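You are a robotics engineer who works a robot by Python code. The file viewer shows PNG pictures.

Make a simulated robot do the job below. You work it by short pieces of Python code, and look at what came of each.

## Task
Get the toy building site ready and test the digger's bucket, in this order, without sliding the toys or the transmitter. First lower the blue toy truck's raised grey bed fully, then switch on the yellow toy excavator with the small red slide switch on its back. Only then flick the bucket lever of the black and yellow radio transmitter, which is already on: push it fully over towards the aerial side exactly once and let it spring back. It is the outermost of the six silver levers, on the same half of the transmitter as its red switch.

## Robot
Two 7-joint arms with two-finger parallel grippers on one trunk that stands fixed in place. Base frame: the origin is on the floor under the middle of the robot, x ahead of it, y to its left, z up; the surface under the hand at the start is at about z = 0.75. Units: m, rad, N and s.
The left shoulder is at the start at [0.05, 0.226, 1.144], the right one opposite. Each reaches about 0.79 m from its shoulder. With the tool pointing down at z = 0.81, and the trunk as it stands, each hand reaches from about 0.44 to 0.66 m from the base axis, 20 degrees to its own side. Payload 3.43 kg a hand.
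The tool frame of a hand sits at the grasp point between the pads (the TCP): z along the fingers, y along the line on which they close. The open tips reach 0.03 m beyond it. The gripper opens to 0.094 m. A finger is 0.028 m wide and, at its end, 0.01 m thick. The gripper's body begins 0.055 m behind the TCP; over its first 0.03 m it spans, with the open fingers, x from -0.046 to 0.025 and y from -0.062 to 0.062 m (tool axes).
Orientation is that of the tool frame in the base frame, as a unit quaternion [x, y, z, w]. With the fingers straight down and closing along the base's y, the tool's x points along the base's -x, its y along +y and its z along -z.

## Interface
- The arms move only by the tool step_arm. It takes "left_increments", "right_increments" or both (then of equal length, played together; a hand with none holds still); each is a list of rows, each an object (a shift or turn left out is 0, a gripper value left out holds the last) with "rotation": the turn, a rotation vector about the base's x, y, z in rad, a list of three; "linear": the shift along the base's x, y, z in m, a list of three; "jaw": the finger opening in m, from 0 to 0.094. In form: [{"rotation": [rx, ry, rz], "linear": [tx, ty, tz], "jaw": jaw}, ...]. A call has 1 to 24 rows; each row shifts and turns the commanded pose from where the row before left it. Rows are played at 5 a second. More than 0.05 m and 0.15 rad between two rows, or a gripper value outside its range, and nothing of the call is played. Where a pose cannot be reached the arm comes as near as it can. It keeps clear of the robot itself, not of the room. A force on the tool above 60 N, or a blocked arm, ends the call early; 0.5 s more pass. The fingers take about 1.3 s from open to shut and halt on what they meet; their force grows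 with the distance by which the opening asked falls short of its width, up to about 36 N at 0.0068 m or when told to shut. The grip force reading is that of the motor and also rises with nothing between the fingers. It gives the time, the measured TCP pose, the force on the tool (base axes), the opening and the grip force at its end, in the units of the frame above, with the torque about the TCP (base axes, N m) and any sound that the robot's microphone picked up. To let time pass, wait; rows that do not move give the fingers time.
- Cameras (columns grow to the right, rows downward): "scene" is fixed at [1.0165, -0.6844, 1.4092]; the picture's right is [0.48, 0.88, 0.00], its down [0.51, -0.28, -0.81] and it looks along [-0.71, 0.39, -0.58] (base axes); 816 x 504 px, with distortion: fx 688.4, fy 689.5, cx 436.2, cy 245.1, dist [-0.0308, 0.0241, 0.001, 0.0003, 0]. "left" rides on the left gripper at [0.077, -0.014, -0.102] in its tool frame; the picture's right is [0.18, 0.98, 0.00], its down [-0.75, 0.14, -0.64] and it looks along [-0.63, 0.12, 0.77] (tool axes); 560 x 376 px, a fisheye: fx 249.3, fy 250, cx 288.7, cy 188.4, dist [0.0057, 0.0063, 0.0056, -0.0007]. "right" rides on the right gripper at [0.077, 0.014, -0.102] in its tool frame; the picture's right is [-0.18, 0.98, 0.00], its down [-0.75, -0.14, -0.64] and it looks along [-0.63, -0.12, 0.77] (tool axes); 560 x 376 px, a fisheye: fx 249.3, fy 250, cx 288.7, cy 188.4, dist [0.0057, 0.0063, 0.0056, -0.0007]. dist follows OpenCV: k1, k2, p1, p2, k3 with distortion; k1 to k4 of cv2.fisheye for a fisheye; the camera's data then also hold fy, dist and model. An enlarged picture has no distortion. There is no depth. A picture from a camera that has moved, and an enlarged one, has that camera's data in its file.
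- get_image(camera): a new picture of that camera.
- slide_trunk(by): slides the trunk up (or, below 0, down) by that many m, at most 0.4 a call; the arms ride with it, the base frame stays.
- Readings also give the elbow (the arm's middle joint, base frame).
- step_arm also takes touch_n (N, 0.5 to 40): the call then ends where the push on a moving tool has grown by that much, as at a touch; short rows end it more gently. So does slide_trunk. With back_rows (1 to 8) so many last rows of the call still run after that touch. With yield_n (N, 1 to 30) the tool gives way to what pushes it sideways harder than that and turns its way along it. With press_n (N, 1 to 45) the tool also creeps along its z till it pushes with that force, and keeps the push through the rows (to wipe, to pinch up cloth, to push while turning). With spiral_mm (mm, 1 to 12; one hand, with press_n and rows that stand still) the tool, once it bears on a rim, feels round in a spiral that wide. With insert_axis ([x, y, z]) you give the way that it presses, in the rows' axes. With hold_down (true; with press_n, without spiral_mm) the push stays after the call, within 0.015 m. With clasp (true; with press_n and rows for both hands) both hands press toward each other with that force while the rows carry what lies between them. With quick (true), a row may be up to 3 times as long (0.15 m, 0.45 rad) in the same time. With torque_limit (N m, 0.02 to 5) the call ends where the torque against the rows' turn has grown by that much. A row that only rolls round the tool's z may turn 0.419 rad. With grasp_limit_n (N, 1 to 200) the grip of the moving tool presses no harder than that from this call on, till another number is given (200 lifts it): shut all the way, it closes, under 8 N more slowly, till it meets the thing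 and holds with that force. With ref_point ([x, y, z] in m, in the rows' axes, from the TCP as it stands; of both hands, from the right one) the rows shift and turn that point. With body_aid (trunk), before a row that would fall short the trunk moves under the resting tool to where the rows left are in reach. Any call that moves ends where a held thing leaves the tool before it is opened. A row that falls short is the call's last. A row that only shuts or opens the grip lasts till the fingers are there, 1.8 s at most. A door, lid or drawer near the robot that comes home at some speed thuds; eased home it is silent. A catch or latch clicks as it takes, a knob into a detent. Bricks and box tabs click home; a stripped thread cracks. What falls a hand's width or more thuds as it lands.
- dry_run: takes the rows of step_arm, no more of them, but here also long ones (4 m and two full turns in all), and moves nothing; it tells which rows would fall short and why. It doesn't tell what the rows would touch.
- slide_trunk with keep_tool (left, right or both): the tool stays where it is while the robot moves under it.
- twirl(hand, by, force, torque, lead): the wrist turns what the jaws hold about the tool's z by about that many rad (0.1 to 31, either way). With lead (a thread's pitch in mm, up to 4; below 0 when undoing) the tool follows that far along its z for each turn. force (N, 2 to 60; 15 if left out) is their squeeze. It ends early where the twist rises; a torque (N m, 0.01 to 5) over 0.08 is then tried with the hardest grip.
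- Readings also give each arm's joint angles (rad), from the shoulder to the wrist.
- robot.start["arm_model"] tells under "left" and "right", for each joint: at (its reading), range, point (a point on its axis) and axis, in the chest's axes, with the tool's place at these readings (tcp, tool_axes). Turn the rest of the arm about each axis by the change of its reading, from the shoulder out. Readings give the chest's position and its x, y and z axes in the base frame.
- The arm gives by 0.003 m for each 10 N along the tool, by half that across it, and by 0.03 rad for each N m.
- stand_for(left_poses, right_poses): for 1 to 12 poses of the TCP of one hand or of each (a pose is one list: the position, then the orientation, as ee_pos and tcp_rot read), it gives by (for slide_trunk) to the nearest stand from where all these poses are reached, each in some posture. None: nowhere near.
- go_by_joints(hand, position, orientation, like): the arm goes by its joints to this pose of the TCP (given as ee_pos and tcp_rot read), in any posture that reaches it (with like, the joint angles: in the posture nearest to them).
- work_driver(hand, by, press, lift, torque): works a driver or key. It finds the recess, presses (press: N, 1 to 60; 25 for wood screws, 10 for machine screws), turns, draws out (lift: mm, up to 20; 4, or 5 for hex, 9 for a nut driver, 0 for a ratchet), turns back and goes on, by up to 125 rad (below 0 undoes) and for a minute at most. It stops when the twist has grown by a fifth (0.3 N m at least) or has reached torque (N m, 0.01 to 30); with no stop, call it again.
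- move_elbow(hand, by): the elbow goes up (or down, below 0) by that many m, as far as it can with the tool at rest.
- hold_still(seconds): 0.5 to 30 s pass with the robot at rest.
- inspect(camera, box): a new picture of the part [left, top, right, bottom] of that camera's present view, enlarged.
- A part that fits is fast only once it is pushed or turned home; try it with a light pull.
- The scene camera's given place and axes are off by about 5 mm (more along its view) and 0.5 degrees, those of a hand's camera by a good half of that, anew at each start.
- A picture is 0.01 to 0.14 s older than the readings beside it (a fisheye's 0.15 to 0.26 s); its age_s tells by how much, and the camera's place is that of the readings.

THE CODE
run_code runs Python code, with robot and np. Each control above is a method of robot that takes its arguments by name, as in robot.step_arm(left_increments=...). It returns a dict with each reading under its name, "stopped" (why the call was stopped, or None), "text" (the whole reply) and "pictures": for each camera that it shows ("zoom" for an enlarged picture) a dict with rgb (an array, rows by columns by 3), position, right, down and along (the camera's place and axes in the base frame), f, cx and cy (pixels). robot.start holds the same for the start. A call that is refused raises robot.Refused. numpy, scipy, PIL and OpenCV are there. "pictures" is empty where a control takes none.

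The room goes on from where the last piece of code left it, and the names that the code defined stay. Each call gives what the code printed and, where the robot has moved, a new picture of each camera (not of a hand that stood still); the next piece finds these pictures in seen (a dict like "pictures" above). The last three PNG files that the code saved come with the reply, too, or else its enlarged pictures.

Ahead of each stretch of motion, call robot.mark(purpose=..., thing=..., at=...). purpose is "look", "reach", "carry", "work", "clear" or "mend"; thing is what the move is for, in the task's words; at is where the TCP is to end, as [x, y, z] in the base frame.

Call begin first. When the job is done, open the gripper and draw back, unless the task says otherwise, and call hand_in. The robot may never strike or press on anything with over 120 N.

Request:
begin()

```text
The code runs in /workdir/runs/start0.
t: 0.0
left_ee_pos: [0.4061, -0.0535, 1.03]
left_tcp_rot: [-0.001, 1.0, -0.001, 0.0]
left_wrist_force: [0.1, -0.7, 0.4]
left_moment: [0.02, 0.0, -0.01]
left_gripper_width: 0.094
left_finger_force: 0.1
left_joint angles: [1.618, 0.08, -1.379, 1.529, 1.611, -1.768, 1.459]
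left_elbow: [0.3533, 0.2298, 1.161]
right_ee_pos: [0.2969, -0.3679, 1.0734]
right_tcp_rot: [0.0, 1.0, 0.0, 0.001]
right_wrist_force: [0.8, 0.0, 0.2]
right_moment: [0.01, 0.01, -0.01]
right_gripper_width: 0.0939
right_finger_force: 0.1
right_joint angles: [0.773, 1.484, -0.276, 2.19, -1.316, 2.011, -2.419]
right_elbow: [0.0885, -0.5245, 1.1387]
trunk travel left (down, up): [-0.171, 0.096]
chest position: [-0.0009, 0.0011, 1.1431]
chest axes: [[1.0, 0.0, 0.0], [0.0, 1.0, 0.0], [0.0, 0.0, 1.0]]
at 0 s; pictures: scene, right, left
```

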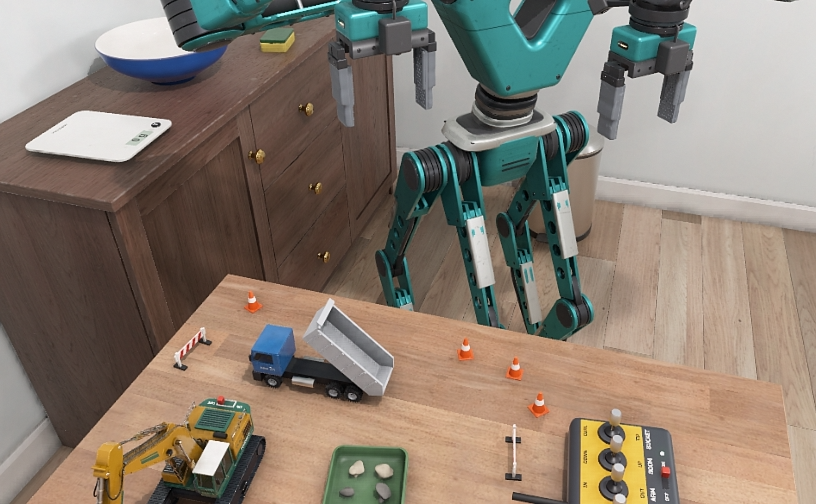

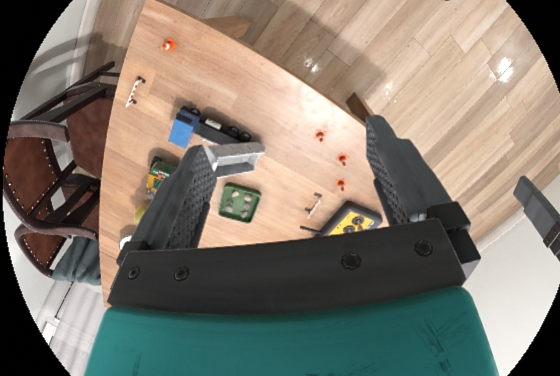

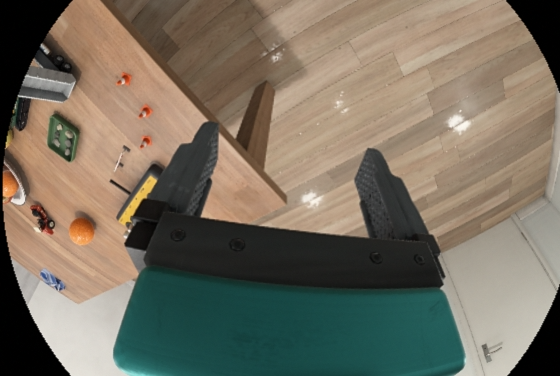

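```python
from PIL import Image
import cv2, json
print(robot.start.keys())
print({k:v for k,v in robot.start.items() if k not in('pictures','text')})
for k,p in robot.start['pictures'].items():
    print(k,{a:(b if a!='rgb' else b.shape) for a,b in p.items()})
Z={}
for n,b in dict(truck=[235,285,415,415],exc=[80,380,280,504],tx=[500,385,700,504]).items():
    r=robot.inspect(camera='scene',box=b)
    Z[n]=r['pictures']['zoom']
    print(r['text'])
    print({a:(b if a!='rgb' else b.shape) for a,b in Z[n].items()})
```

```text
dict_keys(['stopped', 'text', 't', 'left_ee_pos', 'left_tcp_rot', 'left_wrist_force', 'left_moment', 'left_gripper_width', 'left_finger_force', 'left_joint angles', 'left_elbow', 'right_ee_pos', 'right_tcp_rot', 'right_wrist_force', 'right_moment', 'right_gripper_width', 'right_finger_force', 'right_joint angles', 'right_elbow', 'trunk travel left (down, up)', 'chest position', 'chest axes', 'pictures', 'arm_model'])
{'stopped': None, 't': 0.0, 'left_ee_pos': [0.4061, -0.0535, 1.03], 'left_tcp_rot': [-0.001, 1.0, -0.001, 0.0], 'left_wrist_force': [0.1, -0.7, 0.4], 'left_moment': [0.02, 0.0, -0.01], 'left_gripper_width': 0.094, 'left_finger_force': 0.1, 'left_joint angles': [1.618, 0.08, -1.379, 1.529, 1.611, -1.768, 1.459], 'left_elbow': [0.3533, 0.2298, 1.161], 'right_ee_pos': [0.2969, -0.3679, 1.0734], 'right_tcp_rot': [0.0, 1.0, 0.0, 0.001], 'right_wrist_force': [0.8, 0.0, 0.2], 'right_moment': [0.01, 0.01, -0.01], 'right_gripper_width': 0.0939, 'right_finger_force': 0.1, 'right_joint angles': [0.773, 1.484, -0.276, 2.19, -1.316, 2.011, -2.419], 'right_elbow': [0.0885, -0.5245, 1.1387], 'trunk travel left (down, up)': [-0.171, 0.096], 'chest position': [-0.0009, 0.0011, 1.1431], 'chest axes': [[1.0, 0.0, 0.0], [0.0, 1.0, 0.0], [0.0, 0.0, 1.0]],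 'arm_model': {'left': {'at': [1.61757, 0.08046, -1.37811, 1.52926, 1.61024, -1.76872, 1.4584], 'range': [[-1.15192, 2.96706], [-0.40143, 2.56563], [-2.56563, 2.56563], [0.03491, 2.51327], [-2.86234, 2.86234], [-2.00713, 2.00713], [-3.00197, 3.00197]], 'point': [[0.05, 0.1612, 0.0], [0.05, 0.2256, 0.0], [0.1407, 0.2329, 0.0042], [0.3539, 0.2305, 0.0181], [0.3842, 0.1412, 0.0373], [0.4064, -0.0535, 0.0766], [0.4064, -0.0535, 0.0216]], 'axis': [[0.0, -1.0, 0.0], [-0.0467, 0.0, 0.9989], [-0.9957, -0.0804, -0.0466], [0.0613, -0.1908, -0.9797], [-0.1112, 0.9741, -0.1967], [-0.9936, -0.1134, 0.0002], [0.0002, 0.0, 1.0]], 'slides': [False, False, False, False, False, False, False], 'tcp': [0.4064, -0.0535, -0.1134], 'tool_axes': [[-1.0, -0.0012, 0.0002], [-0.0012, 1.0, 0.0], [-0.0002, 0.0, -1.0]]}, 'right': {'at': [0.77388, 1.48405, -0.27611, 2.19056, -1.3165, 2.00992, -2.41938], 'range': [[-1.15192, 2.96706], [-0.40143, 2.56563], [-2.56563, 2.56563], [0.03491, 2.51327], [-2.86234, 2.86234], [-2.00713, 2.00713], [-3.00197, 3.00197]], 'point': [[0.05, -0.1612, 0.0], [0.05, -0.2256, 0.0], [0.0555, -0.3164, -0.0056], [0.0859, -0.5278, -0.0092], [0.161, -0.4875, 0.0353], [0.2969, -0.368, 0.1203], [0.2969, -0.368, 0.0653]], 'axis': [[0.0, -1.0, 0.0], [-0.7152, 0.0, -0.6989], [0.0605, -0.9962, -0.0619], [-0.475, -0.0833, 0.876], [0.6795, 0.5979, 0.4253], [-0.6607, 0.7506, 0.0003], [-0.0001, 0.0003, -1.0]], 'slides': [False, False, False, False, False, False, False], 'tcp': [0.2969, -0.3679, -0.0697], 'tool_axes': [[-1.0, 0.0004, 0.0001], [0.0004, 1.0, 0.0003], [-0.0001, 0.0003, -1.0]]}}}
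scene {'position': array([ 1.0165, -0.6844,  1.4092]), 'right': array([0.4826, 0.8758, 0.    ]), 'down': array([ 0.5105, -0.2813, -0.8126]), 'along': array([-0.7117,  0.3922, -0.5828]), 'f': 688.4, 'cx': 436.2, 'cy': 245.1, 'fy': 689.5, 'dist': array([-0.0308,  0.0241,  0.001 ,  0.0003,  0.    ]), 'model': 'radial', 'age_s': 0.055, 'rgb': (504, 816, 3)}
right {'position': array([ 0.2196, -0.353 ,  1.1762]), 'right': array([ 1.845e-01,  9.828e-01, -8.000e-04]), 'down': array([ 0.7537, -0.1409,  0.6419]), 'along': array([ 0.6308, -0.119 , -0.7668]), 'f': 249.3, 'cx': 288.7, 'cy': 188.4, 'fy': 250.0, 'dist': array([ 0.0057,  0.0063,  0.0056, -0.0007]), 'model': 'fisheye', 'age_s': 0.213, 'rgb': (376, 560, 3)}
left {'position': array([ 0.3298, -0.0683,  1.131 ]), 'right': array([-0.1848,  0.9828,  0.0015]), 'down': array([0.7543, 0.1408, 0.6412]), 'along': array([ 0.63  ,  0.1196, -0.7674]), 'f': 249.3, 'cx': 288.7, 'cy': 188.4, 'fy': 250.0, 'dist': array([ 0.0057,  0.0063,  0.0056, -0.0007]), 'model': 'fisheye', 'age_s': 0.183, 'rgb': (376, 560, 3)}
3.86 times; it has an f, cx and cy of its own
{'position': array([ 1.0165, -0.6844,  1.4092]), 'right': array([0.4826, 0.8758, 0.    ]), 'down': array([ 0.5105, -0.2813, -0.8126]), 'along': array([-0.7117,  0.3922, -0.5828]), 'f': 2660.1, 'cx': 839.1, 'cy': -154.1, 'age_s': 0.055, 'rgb': (504, 816, 3)}
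4.02 times; it has an f, cx and cy of its own
{'position': array([ 1.0165, -0.6844,  1.4092]), 'right': array([0.4826, 0.8758, 0.    ]), 'down': array([ 0.5105, -0.2813, -0.8126]), 'along': array([-0.7117,  0.3922, -0.5828]), 'f': 2764.6, 'cx': 1443.6, 'cy': -541.9, 'age_s': 0.055, 'rgb': (504, 816, 3)}
4.05 times; it has an f, cx and cy of its own
{'position': array([ 1.0165, -0.6844,  1.4092]), 'right': array([0.4826, 0.8758, 0.    ]), 'down': array([ 0.5105, -0.2813, -0.8126]), 'along': array([-0.7117,  0.3922, -0.5828]), 'f': 2788.3, 'cx': -258.8, 'cy': -557.4, 'age_s': 0.055, 'rgb': (504, 816, 3)}
at 0 s; pictures: 002_zoom.png, 003_zoom.png, 004_zoom.png
```

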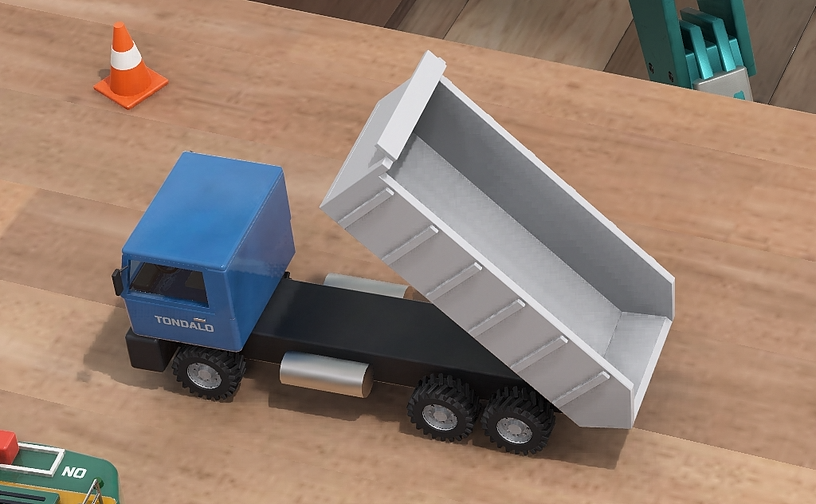

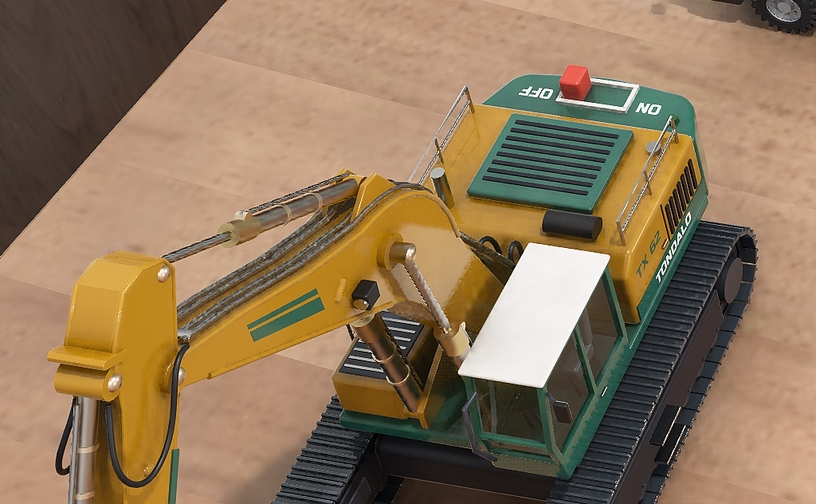

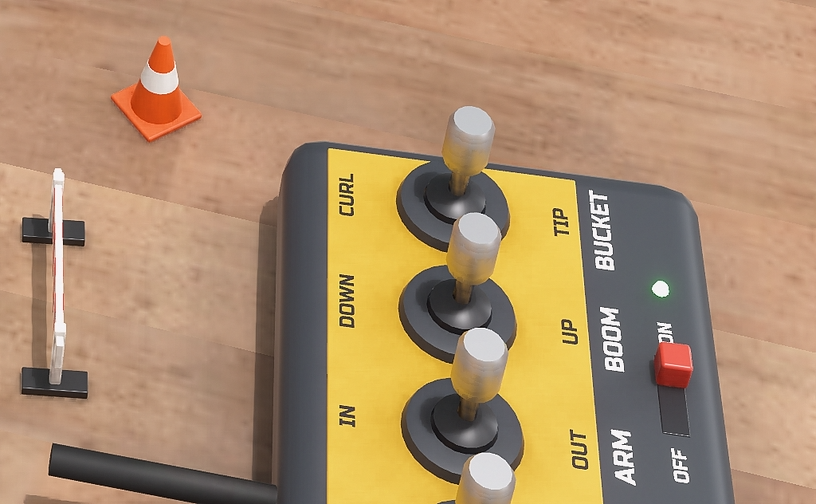

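```python
for n,(c,b) in dict(rtruck=('right',[160,90,280,190]),rtx=('right',[290,170,400,250]),ltx=('left',[85,145,185,240])).items():
    r=robot.inspect(camera=c,box=b)
    Z[n]=r['pictures']['zoom']
    print(r['text'])
    print({a:(b if a!='rgb' else b.shape) for a,b in Z[n].items()})
```

```text
3.97 times; it has an f, cx and cy of its own
{'position': array([ 0.2196, -0.353 ,  1.1762]), 'right': array([ 1.845e-01,  9.828e-01, -8.000e-04]), 'down': array([ 0.7537, -0.1409,  0.6419]), 'along': array([ 0.6308, -0.119 , -0.7668]), 'f': 989.9, 'cx': 594.2, 'cy': 502.7, 'age_s': 0.213, 'rgb': (560, 560, 3)}
4.65 times; it has an f, cx and cy of its own
{'position': array([ 0.2196, -0.353 ,  1.1762]), 'right': array([ 1.845e-01,  9.828e-01, -8.000e-04]), 'down': array([ 0.7537, -0.1409,  0.6419]), 'along': array([ 0.6308, -0.119 , -0.7668]), 'f': 1159.3, 'cx': -6.1, 'cy': 169.4, 'age_s': 0.213, 'rgb': (560, 560, 3)}
3.57 times; it has an f, cx and cy of its own
{'position': array([ 0.3298, -0.0683,  1.131 ]), 'right': array([-0.1848,  0.9828,  0.0015]), 'down': array([0.7543, 0.1408, 0.6412]), 'along': array([ 0.63  ,  0.1196, -0.7674]), 'f': 888.8, 'cx': 951.9, 'cy': 260.1, 'age_s': 0.183, 'rgb': (560, 560, 3)}
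at 0 s; pictures: 005_zoom.png, 006_zoom.png, 007_zoom.png
```

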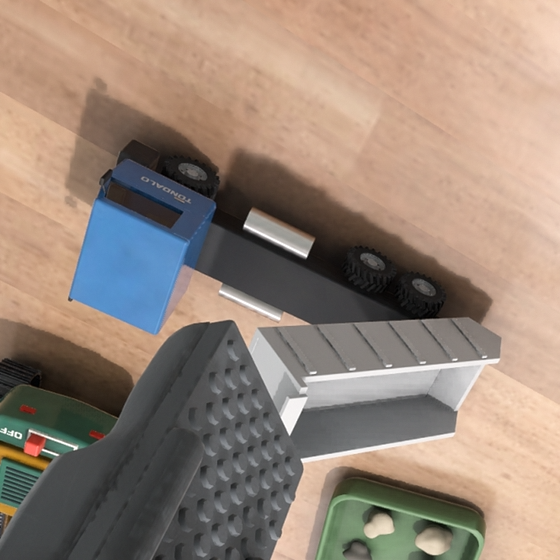

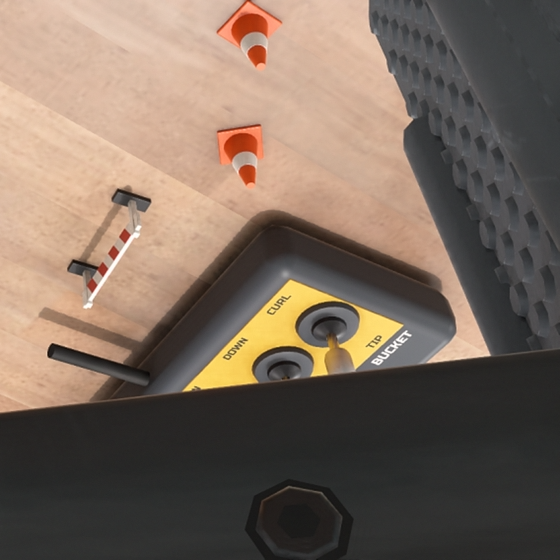

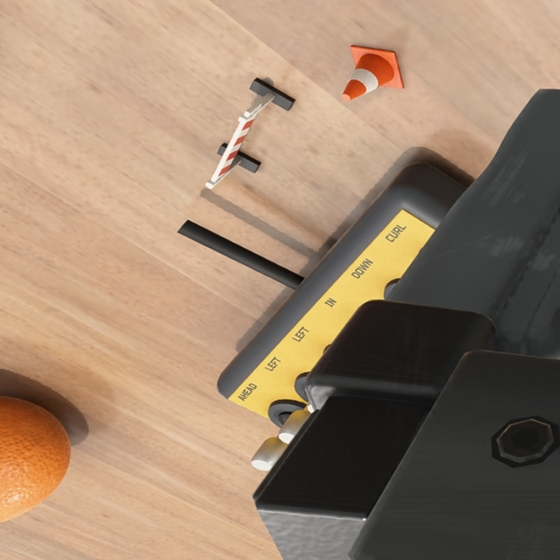

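```python
np.set_printoptions(precision=4,suppress=True,linewidth=160)
def ray(p,uv):
    u,v=uv
    f=p['f']; fy=p.get('fy',f)
    K=np.array([[f,0,p['cx']],[0,fy,p['cy']],[0,0,1.]])
    pt=np.array([[[u,v]]],float)
    if p.get('model')=='fisheye':
        x,y=cv2.fisheye.undistortPoints(pt,K,np.array(p['dist'],float))[0,0]
    elif 'dist' in p:
        x,y=cv2.undistortPoints(pt,K,np.array(p['dist'],float))[0,0]
    else:
        x,y=(u-p['cx'])/f,(v-p['cy'])/fy
    d=x*np.array(p['right'])+y*np.array(p['down'])+np.array(p['along'])
    return np.array(p['position'],float),d/np.linalg.norm(d)
def proj(p,X):
    X=np.atleast_2d(X)-np.array(p['position'])
    c=np.stack([X@p['right'],X@p['down'],X@p['along']],1)
    f=p['f']; fy=p.get('fy',f)
    K=np.array([[f,0,p['cx']],[0,fy,p['cy']],[0,0,1.]])
    if p.get('model')=='fisheye':
        return cv2.fisheye.projectPoints(c[None].astype(float),np.zeros(3),np.zeros(3),K,np.array(p['dist'],float))[0][0]
    return cv2.projectPoints(c.astype(float),np.zeros(3),np.zeros(3),K,np.array(p.get('dist',np.zeros(5)),float))[0][:,0]
def tri(*obs):
    A=np.zeros((3,3));b=np.zeros(3);R=[ray(p,uv) for p,uv in obs]
    for o,d in R:
        M=np.eye(3)-np.outer(d,d);A+=M;b+=M@o
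    X=np.linalg.solve(A,b)
    return X,np.array([np.linalg.norm(np.cross(X-o,d)) for o,d in R])
def onz(p,uv,z):
    o,d=ray(p,uv);return o+d*(z-o[2])/d[2]
print('cone tip',tri((Z['tx'],(164,39)),(Z['rtx'],(250,183)),(Z['ltx'],(346,97))))
print('aerial tip',tri((Z['tx'],(52,459)),(Z['rtx'],(50,351)),(Z['ltx'],(183,227))))
print('yellow corner',tri((Z['tx'],(328,149)),(Z['rtx'],(290,279)),(Z['ltx'],(403,210))))
print('cab roof rear near',tri((Z['truck'],(223,270)),(Z['rtruck'],(158,333))))
print('cab roof rear far',tri((Z['truck'],(283,167)),(Z['rtruck'],(189,241))))
print('cab roof front far',tri((Z['truck'],(184,153)),(Z['rtruck'],(99,198))))
print('cab roof front near',tri((Z['truck'],(123,251)),(Z['rtruck'],(71,297))))
print('bed rear top far',tri((Z['truck'],(675,278)),(Z['rtruck'],(500,359))))
print('bed rear top near',tri((Z['truck'],(632,389)),(Z['rtruck'],(455,436))))
print('switch',tri((Z['exc'],(575,72)),(Z['rtruck'],(33,449))))
for n,(c,b) in dict(sw=('scene',[185,385,265,435]),ltruck=('left',[10,30,100,120]),rsw=('right',[135,145,185,200])).items():
    r=robot.inspect(camera=c,box=b)
    Z[n]=r['pictures']['zoom']
```

```text
cone tip (array([ 0.5761, -0.2994,  0.7785]), array([0.0021, 0.0031, 0.0015]))
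aerial tip (array([ 0.6762, -0.4056,  0.7728]), array([0.0017, 0.0041, 0.0035]))
yellow corner (array([ 0.6353, -0.2847,  0.7828]), array([0.0013, 0.0025, 0.002 ]))
cab roof rear near (array([ 0.3942, -0.5668,  0.8146]), array([0.0039, 0.0039]))
cab roof rear far (array([ 0.3583, -0.5351,  0.8154]), array([0.0044, 0.0044]))
cab roof front far (array([ 0.3358, -0.5611,  0.8153]), array([0.0042, 0.0042]))
cab roof front near (array([ 0.3717, -0.5923,  0.8161]), array([0.0043, 0.0043]))
bed rear top far (array([ 0.4463, -0.4353,  0.7918]), array([0.0038, 0.0038]))
bed rear top near (array([ 0.4836, -0.4676,  0.7921]), array([0.0032, 0.0032]))
switch (array([ 0.4355, -0.6452,  0.8211]), array([0.0037, 0.0037]))
at 0 s; pictures: 008_zoom.png, 009_zoom.png, 010_zoom.png
```

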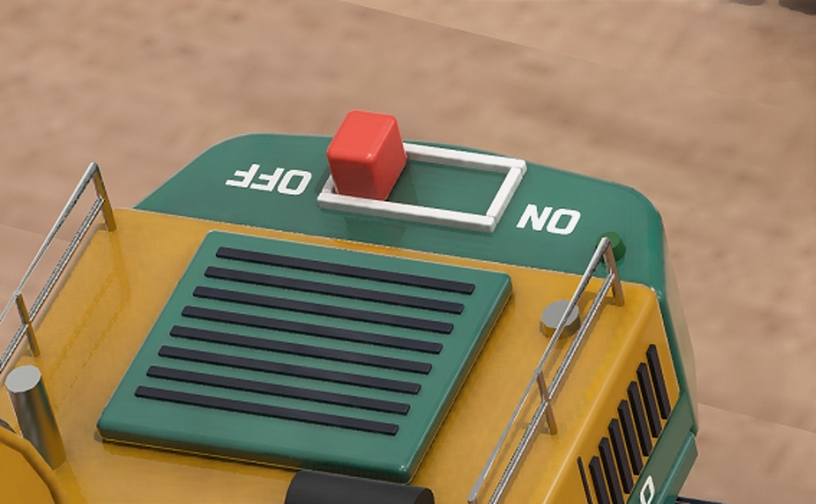

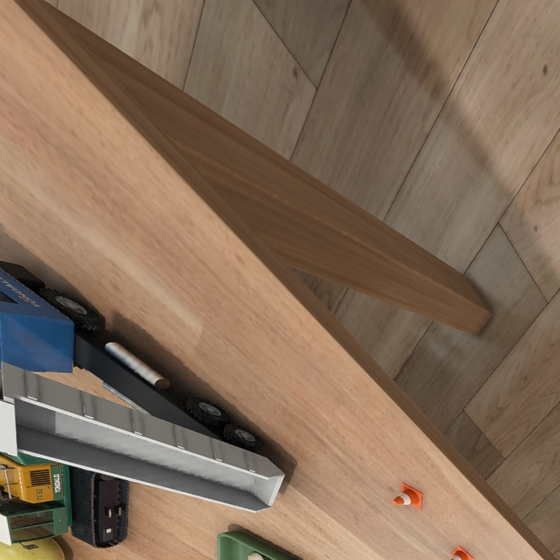

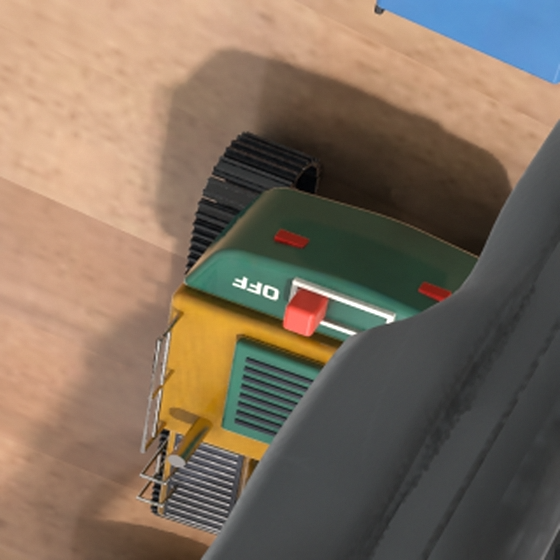

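```python
for n,(c,b) in dict(bed=('scene',[295,293,400,402]),cones=('scene',[445,330,565,425]),cone0=('scene',[165,282,275,375])).items():
    r=robot.inspect(camera=c,box=b)
    Z[n]=r['pictures']['zoom']
```

```text
at 0 s; pictures: 011_zoom.png, 012_zoom.png, 013_zoom.png
```

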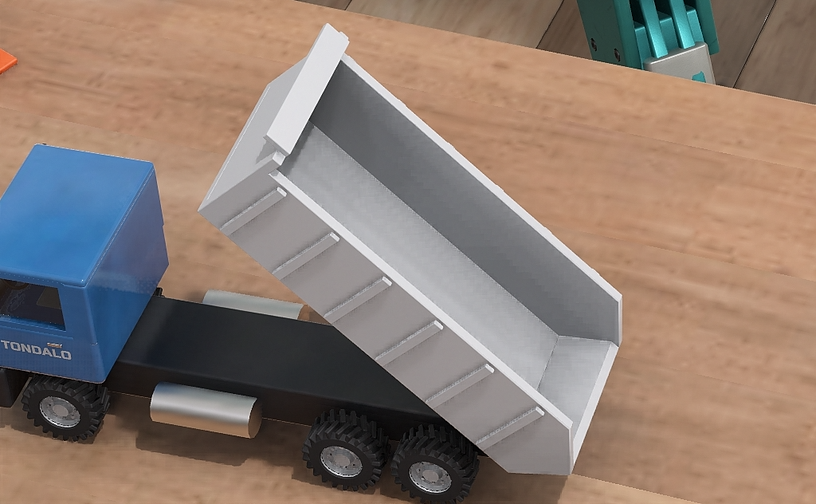

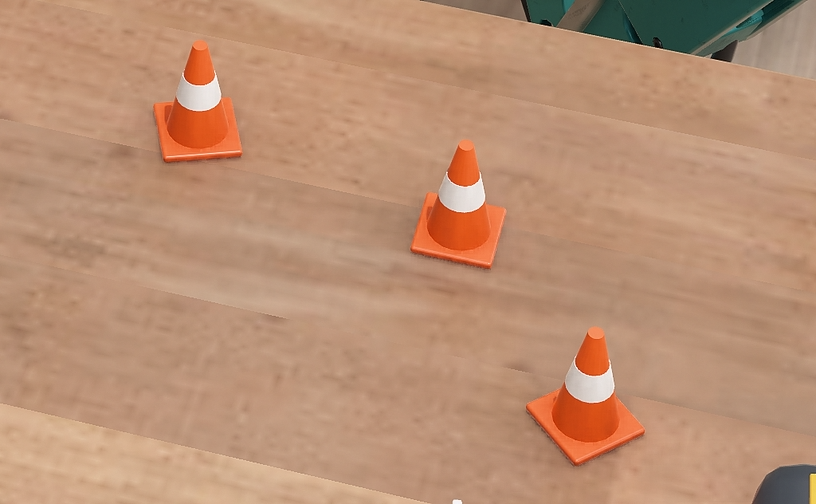

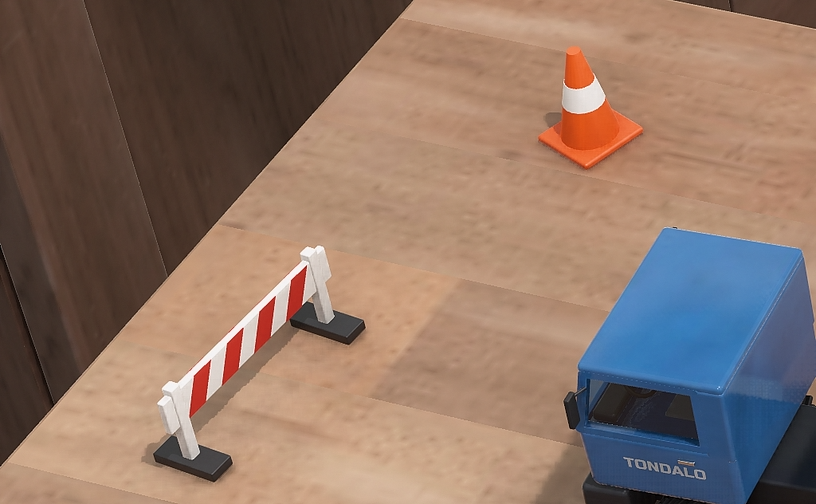

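```python
for n,(c,b) in dict(rcones=('right',[300,122,360,220]),rcone0=('right',[118,35,185,112]),lcones=('left',[105,65,160,175])).items():
    r=robot.inspect(camera=c,box=b)
    Z[n]=r['pictures']['zoom']
```

```text
at 0 s; pictures: 014_zoom.png, 015_zoom.png, 016_zoom.png
```

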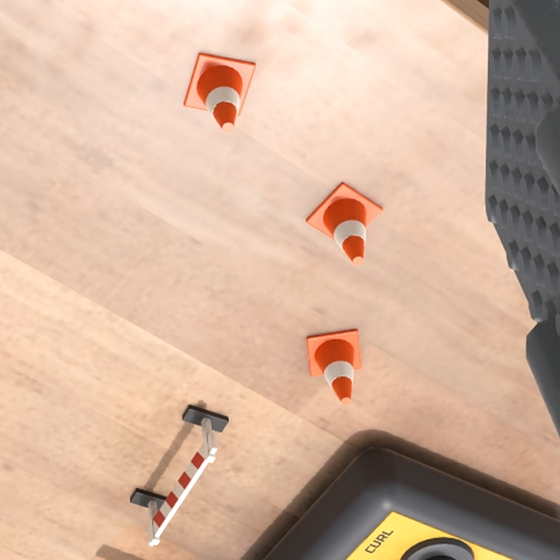

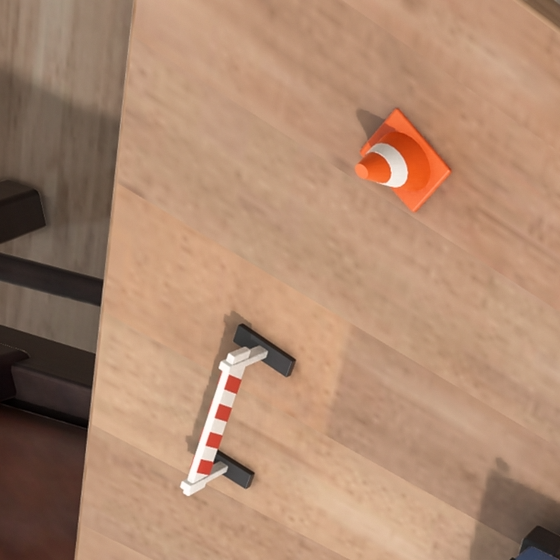

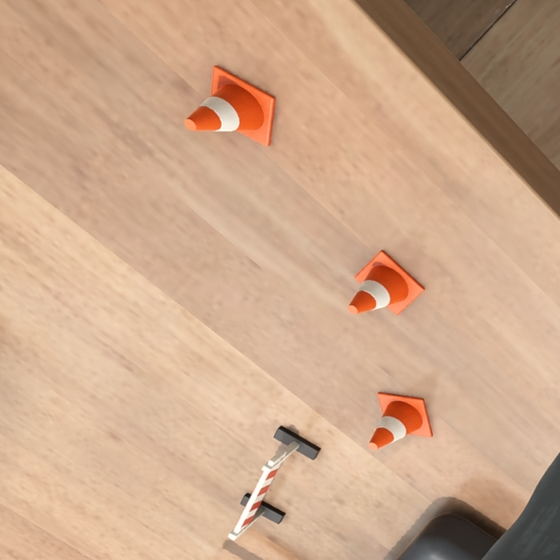

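```python
from scipy.optimize import least_squares
from scipy.spatial.transform import Rotation as Rot
CAM={}
for n in Z: CAM[n]='right' if n[0]=='r' else 'left' if n[0]=='l' else 'scene'
OBS={
'c1':[('cones',(199,45)),('rcones',(227,126)),('lcones',(190,124))],
'c2':[('cones',(466,145)),('rcones',(358,261)),('lcones',(353,310))],
'c3':[('cones',(596,332)),('rcones',(346,400.5)),('lcones',(372.5,445.5))],
'c0':[('cone0',(573,50)),('rcone0',(361,171))],
'c0b':[('cone0',(587,166)),('rcone0',(415,211))],
'aer':[('tx',(52,459)),('rtx',(50,351)),('ltx',(183,227))],
'yc':[('tx',(328,149)),('rtx',(290,279)),('ltx',(403,210))],
'cab_rn':[('truck',(223,270)),('rtruck',(158,333))],
'cab_ff':[('truck',(184,153)),('rtruck',(99,198))],
'bed_rf':[('bed',(622,295)),('rtruck',(500,359)),('ltruck',(283,474))],
'bed_rn':[('bed',(570,427)),('rtruck',(455,436)),('ltruck',(256,511))],
}
del OBS['c0b']
COR={c:np.zeros(6) for c in('scene','left','right')}
def corr(n,x=None):
    p=dict(Z[n]); x=COR[CAM[n]] if x is None else x
    B=np.stack([p['right'],p['down'],p['along']],1)
    p['position']=np.array(p['position'])+B@x[:3]
    B=B@Rot.from_rotvec(x[3:]).as_matrix()
    p['right'],p['down'],p['along']=B.T
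    return p
KNOWN={}
def ba(verbose=True):
    names=list(OBS)
    X0=np.array([tri(*[(Z[n],uv) for n,uv in OBS[k]])[0] if k not in KNOWN else KNOWN[k][0] for k in names])
    sig={'scene':np.r_[.003,.003,.005,[.005]*3],'left':np.r_[[.002]*3,[.003]*3],'right':np.r_[[.002]*3,[.003]*3]}
    cs=list(sig)
    def f(x):
        r=[x[6*i:6*i+6]/sig[c] for i,c in enumerate(cs)]
        X=x[18:].reshape(-1,3)
        P={}
        for k,Xk in zip(names,X):
            for n,uv in OBS[k]:
                if n not in P:
                    i=cs.index(CAM[n]);P[n]=corr(n,x[6*i:6*i+6])
                r.append((proj(P[n],Xk)[0]-uv)/1.5)
            if k in KNOWN: r.append((Xk-KNOWN[k][0])/KNOWN[k][1])
        zc=np.array([X[names.index(k)][2] for k in('c0','c1','c2','c3')])
        r.append((zc-zc.mean())/.0003)
        return np.concatenate(r)
    s=least_squares(f,np.r_[np.zeros(18),X0.ravel()],x_scale=.001,loss='soft_l1',f_scale=2)
    for i,c in enumerate(cs): COR[c]=s.x[6*i:6*i+6]
    X=dict(zip(names,s.x[18:].reshape(-1,3)))
    if verbose:
        print(COR)
        for k in names: print(k,X[k],[np.round(proj(corr(n),X[k])[0]-uv,1).tolist() for n,uv in OBS[k]])
    return X
X=ba()
for n,(c,b) in dict(sfr=('scene',[322,40,447,135]),sfl=('scene',[590,55,700,145])).items():
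    r=robot.inspect(camera=c,box=b)
    Z[n]=r['pictures']['zoom'];CAM[n]=c
```

```text
{'scene': array([ 0.0001,  0.0009, -0.0018, -0.0001, -0.0076, -0.0039]), 'left': array([ 0.0001,  0.0006, -0.0074,  0.0014, -0.0036, -0.0017]), 'right': array([ 0.0007, -0.0009,  0.0047,  0.0002, -0.0009,  0.0036])}
c1 [ 0.4501 -0.3352  0.78  ] [[-0.4, -0.0], [0.6, 1.7], [0.3, -1.3]]
c2 [ 0.511  -0.2961  0.7801] [[0.0, -0.1], [-0.6, 0.0], [0.5, -0.1]]
c3 [ 0.5749 -0.3033  0.7801] [[-0.3, -0.2], [-0.7, -0.3], [1.0, 0.9]]
c0 [ 0.218  -0.5585  0.78  ] [[-0.8, -0.4], [0.8, -0.0]]
aer [ 0.6747 -0.4091  0.7741] [[-0.1, 0.2], [0.9, 0.2], [-0.4, -0.4]]
yc [ 0.6335 -0.2886  0.7841] [[0.5, -0.2], [-0.7, -0.4], [-0.1, 0.1]]
cab_rn [ 0.394  -0.5698  0.8116] [[0.3, 0.1], [-0.4, -0.0]]
cab_ff [ 0.3356 -0.5644  0.8121] [[0.6, 0.2], [-0.6, 0.0]]
bed_rf [ 0.445  -0.4373  0.7898] [[0.1, 0.6], [1.6, -1.5], [-13.4, 2.4]]
bed_rn [ 0.4824 -0.47    0.7903] [[0.5, 0.0], [-0.8, -0.4], [-0.3, 0.5]]
at 0 s; pictures: 017_zoom.png, 018_zoom.png
```

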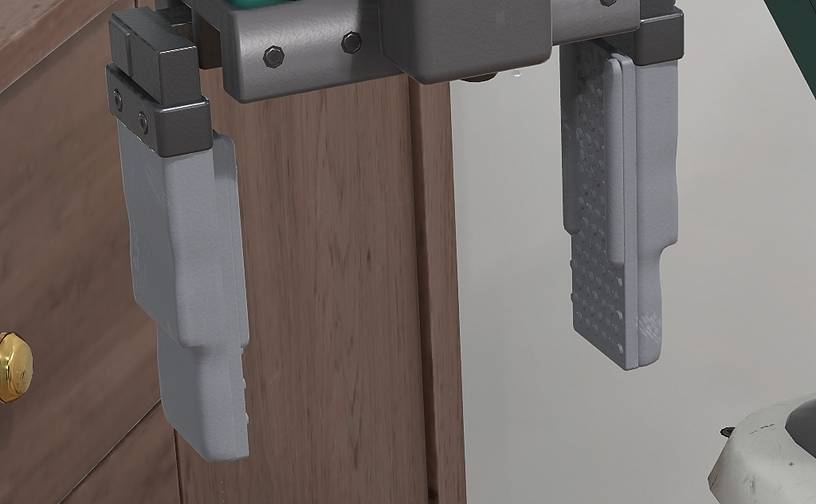

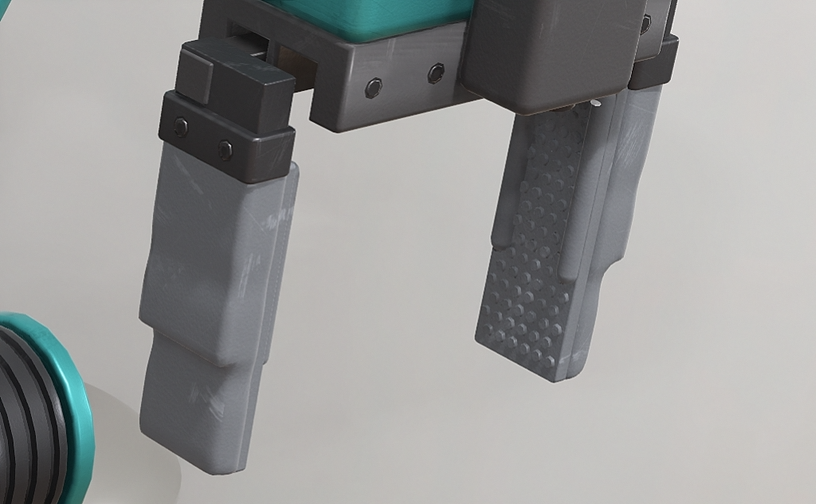

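```python
OBS['bed_rf']=OBS['bed_rf'][:2]
X=ba()
pr=np.array(robot.start['right_ee_pos']);pl=np.array(robot.start['left_ee_pos'])
for n,p0,uvs in(('sfr',pr,[(626,370),(574,331),(248,456)]),('sfl',pl,[(556,382),(475,340),(246,469)])):
    for d,uv in zip([(.014,.047,-.03),(-.014,.047,-.03),(.014,-.047,-.03)],uvs):
        print(n,uv,proj(Z[n],p0+d),proj(corr(n),p0+d),onz(corr(n),uv,p0[2]-.03)-p0)
for n,(c,b) in dict(rf1=('right',[170,130,240,200]),rf2=('right',[345,105,415,175])).items():
    r=robot.inspect(camera=c,box=b)
    Z[n]=r['pictures']['zoom'];CAM[n]=c
    for d in [(.014,.047,-.03),(-.014,.047,-.03),(.014,-.047,-.03),(-.014,-.047,-.03)]: print(n,d,proj(Z[n],pr+d),proj(corr(n),pr+d))
```

```text
{'scene': array([ 0.0002,  0.0007, -0.0025, -0.0004, -0.0075, -0.0042]), 'left': array([-0.    ,  0.0003, -0.007 ,  0.0005, -0.0032, -0.0008]), 'right': array([ 0.0009, -0.0008,  0.0047,  0.0005, -0.0008,  0.003 ])}
c1 [ 0.4502 -0.3349  0.7797] [[0.0, 0.1], [0.9, 1.4], [-0.4, -1.3]]
c2 [ 0.5111 -0.2958  0.7798] [[0.1, -0.0], [-0.4, -0.2], [0.3, 0.0]]
c3 [ 0.575  -0.3031  0.7798] [[-0.3, -0.2], [-0.7, -0.5], [0.9, 1.1]]
c0 [ 0.2181 -0.5586  0.7798] [[-0.9, -0.2], [1.0, -0.1]]
aer [ 0.6748 -0.4088  0.7737] [[-0.1, 0.2], [0.8, -0.1], [-0.4, -0.0]]
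yc [ 0.6337 -0.2883  0.7838] [[0.3, -0.2], [-0.7, -0.5], [-0.0, 0.3]]
cab_rn [ 0.3942 -0.5699  0.8114] [[0.4, 0.1], [-0.5, -0.0]]
cab_ff [ 0.3358 -0.5644  0.812 ] [[0.6, 0.2], [-0.7, 0.0]]
bed_rf [ 0.4455 -0.4376  0.7903] [[-0.5, 0.0], [0.9, 0.1]]
bed_rn [ 0.4825 -0.4699  0.79  ] [[0.7, 0.1], [-0.8, -0.6], [-0.9, 0.6]]
sfr (626, 370) [[587.662  384.8799]] [[617.2987 382.293 ]] [ 0.0088  0.0521 -0.03  ]
sfr (574, 331) [[534.0081 341.7165]] [[564.0079 339.1314]] [-0.0172  0.0514 -0.03  ]
sfr (248, 456) [[220.1208 470.2477]] [[250.8588 466.2831]] [ 0.0087 -0.0454 -0.03  ]
sfl (556, 382) [[502.0869 390.6899]] [[532.6747 391.7785]] [ 0.0125  0.056  -0.03  ]
sfl (475, 340) [[421.3989 347.2639]] [[452.0758 348.1488]] [-0.015   0.0554 -0.03  ]
sfl (246, 469) [[202.0397 476.1358]] [[231.581 476.245]] [ 0.0126 -0.0415 -0.03  ]
rf1 (0.014, 0.047, -0.03) [[1433.4323  226.6235]] [[1440.7688  227.3008]]
rf1 (-0.014, 0.047, -0.03) [[1437.6449  -65.1053]] [[1445.0432  -74.4628]]
rf1 (0.014, -0.047, -0.03) [[448.405  378.1845]] [[427.4537 386.215 ]]
rf1 (-0.014, -0.047, -0.03) [[335.6361 126.289 ]] [[307.6598 127.3554]]
rf2 (0.014, 0.047, -0.03) [[131.9146 412.9978]] [[138.8196 413.6352]]
rf2 (-0.014, 0.047, -0.03) [[135.8794 138.4285]] [[142.8425 129.6215]]
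rf2 (0.014, -0.047, -0.03) [[-795.1733  555.644 ]] [[-814.8922  563.2021]]
rf2 (-0.014, -0.047, -0.03) [[-901.3091  318.5649]] [[-927.6399  319.5687]]
at 0 s; pictures: 019_zoom.png, 020_zoom.png
```

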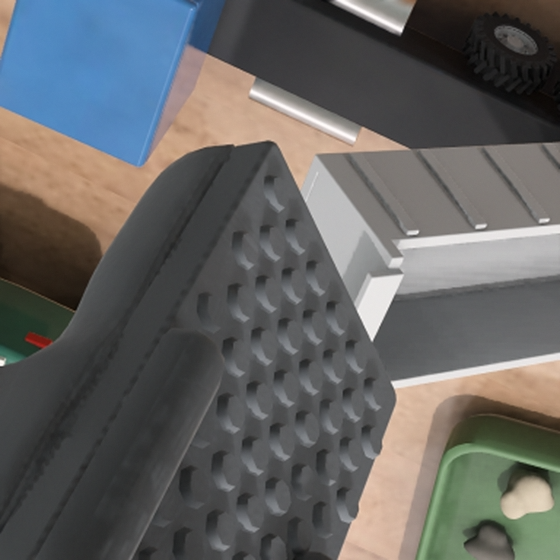

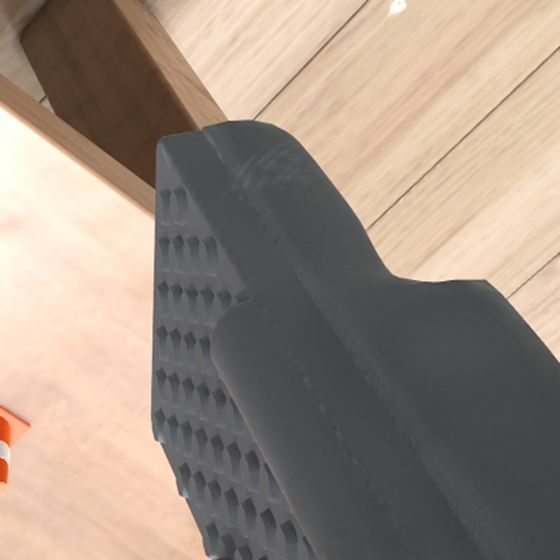

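```python
FING=[('sfr',pr,(1,1),(626,370)),('sfr',pr,(-1,1),(574,331)),('sfr',pr,(1,-1),(248,456)),
('sfl',pl,(1,1),(556,382)),('sfl',pl,(-1,1),(475,340)),('sfl',pl,(1,-1),(246,469)),
('rf1',pr,(-1,-1),(274,142)),('rf1',pr,(1,-1),(396,392)),('rf2',pr,(-1,1),(159,137)),('rf2',pr,(1,1),(153,425))]
def ba(verbose=True):
    names=list(OBS)
    X0=np.array([tri(*[(corr(n),uv) for n,uv in OBS[k]])[0] for k in names])
    sig={'scene':np.r_[.003,.003,.005,[.005]*3],'left':np.r_[.002,.002,.004,[.003]*3],'right':np.r_[.002,.002,.004,[.003]*3]}
    cs=list(sig)
    def f(x):
        r=[x[6*i:6*i+6]/sig[c] for i,c in enumerate(cs)]
        w,g,L=x[18:21]
        r.append((x[18:21]-[.0138,.048,.0295])/[.0005,.001,.001])
        X=x[21:].reshape(-1,3)
        P={}
        def cam(n):
            if n not in P:
                i=cs.index(CAM[n]);P[n]=corr(n,x[6*i:6*i+6])
            return P[n]
        for k,Xk in zip(names,X):
            for n,uv in OBS[k]:
                s_=np.hypot(1.2,Z[n]['f']*.0003/np.linalg.norm(Xk-Z[n]['position']))
                r.append((proj(cam(n),Xk)[0]-uv)/s_)
        for n,p0,s_,uv in FING:
            r.append((proj(cam(n),p0+[s_[0]*w,s_[1]*g,-L])[0]-uv)/(2.5 if n[0]=='s' else 4))
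        zc=np.array([X[names.index(k)][2] for k in('c0','c1','c2','c3')])
        r.append((zc-zc.mean())/.0003)
        return np.concatenate(r)
    s=least_squares(f,np.r_[np.zeros(18),.0138,.048,.0295,X0.ravel()],x_scale=.001,loss='soft_l1',f_scale=2)
    for i,c in enumerate(cs): COR[c]=s.x[6*i:6*i+6]
    X=dict(zip(names,s.x[21:].reshape(-1,3)))
    if verbose:
        print(COR,s.x[18:21]);w,g,L=s.x[18:21]
        for k in names: print(k,X[k],[np.round(proj(corr(n),X[k])[0]-uv,1).tolist() for n,uv in OBS[k]])
        print([np.round(proj(corr(n),p0+[s_[0]*w,s_[1]*g,-L])[0]-uv,1).tolist() for n,p0,s_,uv in FING])
    return X
X=ba()
def T(*o): return tri(*[(corr(n),uv) for n,uv in o])
print('lip front far',T(('bed',(329,23)),('rf1',(370,276))))
print('side top front far',T(('bed',(345,55)),('rf1',(397,241))))
print('bottom front far',T(('bed',(268,85)),('rf1',(317,155))))
print('switch top',T(('sw',(361,136)),('rsw',(301,321))))
print('frame off rear',onz(corr('rsw'),(294,280),0.812))
print('cab',T(('truck',(283,167)),('rtruck',(189,241))),T(('truck',(123,251)),('rtruck',(71,297))))
```

```text
{'scene': array([ 0.0005,  0.0005,  0.0062, -0.0003, -0.0094, -0.0059]), 'left': array([-0.0018, -0.0009, -0.008 ,  0.0015, -0.0023, -0.0006]), 'right': array([ 0.0022, -0.0015,  0.0072,  0.0007, -0.0038, -0.0005])} [0.0137 0.048  0.029 ]
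c1 [ 0.4486 -0.3357  0.7808] [[0.1, -0.1], [0.3, 0.8], [-0.2, -0.5]]
c2 [ 0.5089 -0.2968  0.7809] [[0.5, 0.1], [-0.4, -0.3], [-0.1, -0.1]]
c3 [ 0.5722 -0.3039  0.7809] [[-0.2, -0.1], [-0.5, -0.4], [0.5, 0.5]]
c0 [ 0.2192 -0.5579  0.7809] [[-1.1, -0.4], [0.8, -0.0]]
aer [ 0.6714 -0.4085  0.7751] [[-0.4, 0.2], [0.9, 0.2], [-0.2, -0.2]]
yc [ 0.6304 -0.2891  0.785 ] [[0.6, -0.1], [-0.2, 0.0], [-0.4, -0.5]]
cab_rn [ 0.394  -0.5686  0.8124] [[0.6, 0.1], [-0.6, -0.0]]
cab_ff [ 0.3361 -0.5634  0.8129] [[0.8, 0.2], [-0.8, 0.0]]
bed_rf [ 0.4444 -0.4374  0.7915] [[-0.3, 0.0], [0.3, 0.1]]
bed_rn [ 0.4811 -0.4694  0.7912] [[0.7, -0.2], [-1.2, -0.8], [-0.1, 1.4]]
[[-0.0, 0.7], [-0.4, -2.6], [-0.4, 0.4], [-0.9, 1.0], [0.5, 0.2], [-1.5, 0.4], [0.9, -1.3], [1.4, 5.2], [0.2, 0.7], [0.1, -3.9]]
lip front far (array([ 0.3972, -0.4959,  0.8757]), array([0.0006, 0.0006]))
side top front far (array([ 0.3971, -0.4928,  0.8635]), array([0.0008, 0.0008]))
bottom front far (array([ 0.3819, -0.5093,  0.8482]), array([0.0001, 0.0001]))
switch top (array([ 0.436 , -0.6473,  0.8179]), array([0., 0.]))
frame off rear [ 0.4292 -0.6477  0.812 ]
cab (array([ 0.3583, -0.5372,  0.8134]), array([0.0001, 0.0001])) (array([ 0.3718, -0.5942,  0.8136]), array([0.0001, 0.0001]))
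at 0 s; pictures: none, as the robot has not moved
```

```python
def onplane(n,uv,p0,nrm):
    o,d=ray(corr(n),uv);return o+d*((np.array(p0)-o)@nrm)/(d@nrm)
u=np.array([.651,.759,0]);u/=np.linalg.norm(u);v=np.array([u[1],-u[0],0]);ez=np.array([0,0,1.])
O=(X['bed_rf']+X['bed_rn'])/2;O[2]=0
def tl(P): return np.array([(P-O)@u,(P-O)@v,P[2]])
print(O,tl(X['bed_rf']),tl(X['bed_rn']),tl(X['cab_rn']),tl(X['cab_ff']))
for k,uv in dict(bf=(198,210),br=(506,472),r=(572,474),tr=(570,427),tf=(270,176),lipf=(265,138),lipr=(287,153),w1=(341,461),w2=(429,477),w0=(57,411)).items():
    print(k,tl(onplane('bed',uv,X['bed_rn'],v)))
for k,uv in dict(lipf=(265,138),lipr=(287,153)).items(): print(k,tl(onplane('bed',uv,O+v*.022,v)))
for k,uv in dict(lipf=(329,23),lipr=(349,37)).items(): print(k,tl(onplane('bed',uv,O-v*.022,v)))
print(tl(np.array([ 0.3972, -0.4959,  0.8757])),tl(np.array([ 0.3819, -0.5093,  0.8482])))
for k,uv in dict(ch_top_near=(116,360),ch2=(420,420)).items(): print(k,tl(onplane('bed',uv,O+v*.015,v)))
for k,uv in dict(ch_top_far=(157,295)).items(): print(k,tl(onplane('bed',uv,O-v*.015,v)))
print('switch')
print(T(('sw',(526,161)),('rsw',(394,315))))
for z in(0.810,0.812):
  for k,uv in dict(a=(318,197),b=(494,221),c=(526,161)).items(): print(z,k,onz(corr('sw'),uv,z))
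for uv in[(350,111),(396,117),(374,162),(327,155)]: print(onz(corr('sw'),uv,.818))
print('tx')
for uv in[(328,149),(576,180),(326,500),(599,500)]: print(onz(corr('tx'),uv,.785))
print(T(('tx',(456,196)),('rtx',(329,330))))
for n,(c,b) in dict(lev=('scene',[585,400,655,450]),rlev=('right',[340,205,375,235]),ltr=('left',[15,55,80,105])).items():
    r=robot.inspect(camera=c,box=b)
    Z[n]=r['pictures']['zoom'];CAM[n]=c
```

```text
[ 0.4627 -0.4534  0.    ] [ 0.0002 -0.0243  0.7915] [-0.0002  0.0243  0.7912] [-0.1322  0.0228  0.8124] [-0.1659 -0.0245  0.8129]
bf [-0.0953  0.0243  0.8484]
br [-0.0189  0.0243  0.7698]
r [-0.0007  0.0243  0.7734]
tr [-0.0004  0.0243  0.7912]
tf [-0.0744  0.0243  0.8642]
lipf [-0.0743  0.0243  0.8769]
lipr [-0.069   0.0243  0.8729]
w1 [-0.0652  0.0243  0.7631]
w2 [-0.0406  0.0243  0.7627]
w0 [-0.1462  0.0243  0.7638]
lipf [-0.0754  0.022   0.8746]
lipr [-0.0701  0.022   0.8707]
lipf [-0.0742 -0.022   0.8758]
lipr [-0.0692 -0.022   0.872 ]
[-0.0749 -0.0221  0.8757] [-0.0951 -0.025   0.8482]
ch_top_near [-0.1311  0.015   0.7773]
ch2 [-0.0453  0.015   0.7737]
ch_top_far [-0.1321 -0.015   0.7724]
switch
(array([ 0.4421, -0.6316,  0.8116]), array([0.0001, 0.0001]))
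0.81 a [ 0.4349 -0.6533  0.81  ]
0.81 b [ 0.4477 -0.6368  0.81  ]
0.81 c [ 0.4407 -0.6313  0.81  ]
0.812 a [ 0.4368 -0.6534  0.812 ]
0.812 b [ 0.4496 -0.637   0.812 ]
0.812 c [ 0.4426 -0.6315  0.812 ]
[ 0.4318 -0.6475  0.818 ]
[ 0.4351 -0.6431  0.818 ]
[ 0.4405 -0.647   0.818 ]
[ 0.437  -0.6513  0.818 ]
tx
[ 0.6303 -0.2892  0.785 ]
[ 0.6718 -0.2352  0.785 ]
[ 0.7189 -0.3589  0.785 ]
[ 0.7511 -0.2989  0.785 ]
(array([ 0.6634, -0.2721,  0.7904]), array([0.0002, 0.0002]))
at 0 s; pictures: 021_zoom.png, 022_zoom.png, 023_zoom.png
```

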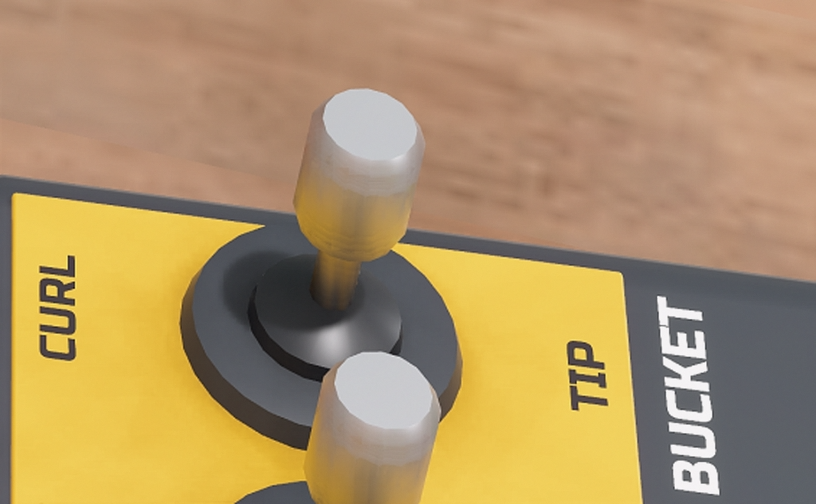

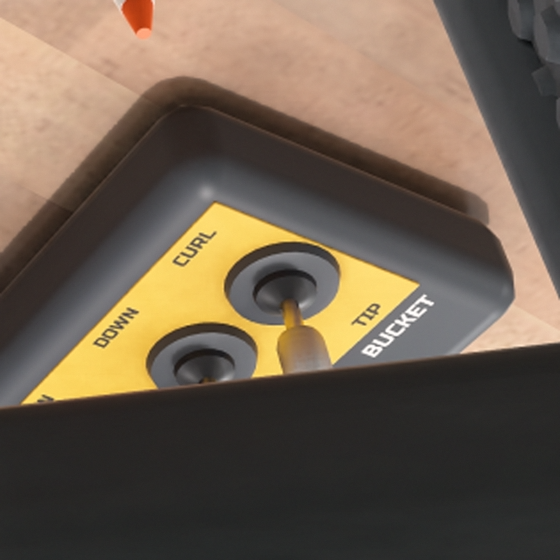

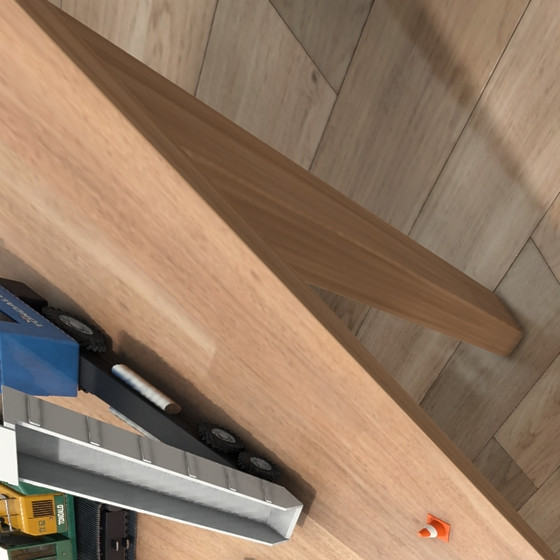

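```python
H=O+u*(-.024)+ez*.775
def toolR(y,a=0.,b=0.):
    y=np.array(y,float);y/=np.linalg.norm(y);o=np.array([y[1],-y[0],0])
    z=-ez*np.cos(b)+o*np.sin(b)
    z,y=z*np.cos(a)-y*np.sin(a),y*np.cos(a)+z*np.sin(a)
    return Rot.from_matrix(np.stack([np.cross(y,z),y,z],1))
def bedpose(th,r,h=.002):
    a=max(th,0)*30/45.5
    R=toolR(u,a);M=R.as_matrix()
    E=H+r*(-u*np.cos(th)+ez*np.sin(th))+h*(u*np.sin(th)+ez*np.cos(th))
    return E-.029*M[:,2]+.008*M[:,1],R
last=robot.start
def cur(): return np.array(last['right_ee_pos']),Rot.from_quat(last['right_tcp_rot'])
def rows(poses,jaw=None,start=None):
    p,R=start or cur();out=[]
    for q,S in poses:
        d={'linear':(q-p).tolist(),'rotation':(S*R.inv()).as_rotvec().tolist()}
        if jaw is not None:d['jaw']=jaw
        out.append(d);p,R=q,S
    return out
def bez(ctrl,R1,n,start=None,rend=1.):
    p,R=start or cur();P=[p]+[np.array(c) for c in ctrl];out=[]
    w=(R1*R.inv()).as_rotvec()
    for i in range(1,n+1):
        t=i/n;s=.7*(3*t*t-2*t**3)+.3*t;Q=P
        while len(Q)>1:Q=[a*(1-s)+b*s for a,b in zip(Q[:-1],Q[1:])]
        out.append((Q[0],Rot.from_rotvec(w*min(1,s/rend))*R))
    return out
def show(r):
    print({k:r[k] for k in r if k.startswith('right') or k in('t','stopped','chest position') or 'sound' in k})
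th0=np.radians(45.5)
p0,R0=bedpose(th0,.076);zt=R0.as_matrix()[:,2]
pre=p0-.05*zt
path=bez([pre-.07*zt,pre],R0,12)
print(p0,pre,bedpose(0,.07)[0])
print(robot.dry_run(right_increments=rows(path+[(p0,R0)]+[bedpose(np.radians(t),.073) for t in(30,15,0)],0.))['text'])
us=np.array([.612,.791,0])
sw=np.array([.436,-.6473,.842])-us*.02
lv=np.array([.655,-.265,.84])
for b in(0,.2,.3):
    print(b,robot.stand_for(right_poses=[list(p0)+list(R0.as_quat()),list(bedpose(0,.07)[0])+list(toolR(u).as_quat()),list(sw)+list(toolR(us).as_quat()),list(lv+us*.025)+list(toolR(us,0,b).as_quat())])['text'])
print(robot.dry_run(right_increments=rows([(pre,R0),bedpose(0,.07),(bedpose(0,.07)[0]+ez*.07,toolR(u)),(sw+ez*.03,toolR(us)),(sw,toolR(us)),(sw+ez*.08,toolR(us)),(lv+us*.025+ez*.05,toolR(us,0,.3)),(lv+us*.025,toolR(us,0,.3))],0.))['text'])
```

```text
[ 0.4273 -0.4947  0.8517] [ 0.4436 -0.4757  0.895 ] [ 0.4068 -0.5187  0.806 ]
every row is in reach
0 by: None
0.2 by: None
0.3 by: None
right hand would fall short: row 5 (row 5: joint 7 at its end (1 is at the shoulder); short by 0.019 m and 0.0 rad; another posture of the arm reaches the last pose; with body_aid the robot looks for a place from which the rows are in reach)
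at 0 s; pictures: scene
```

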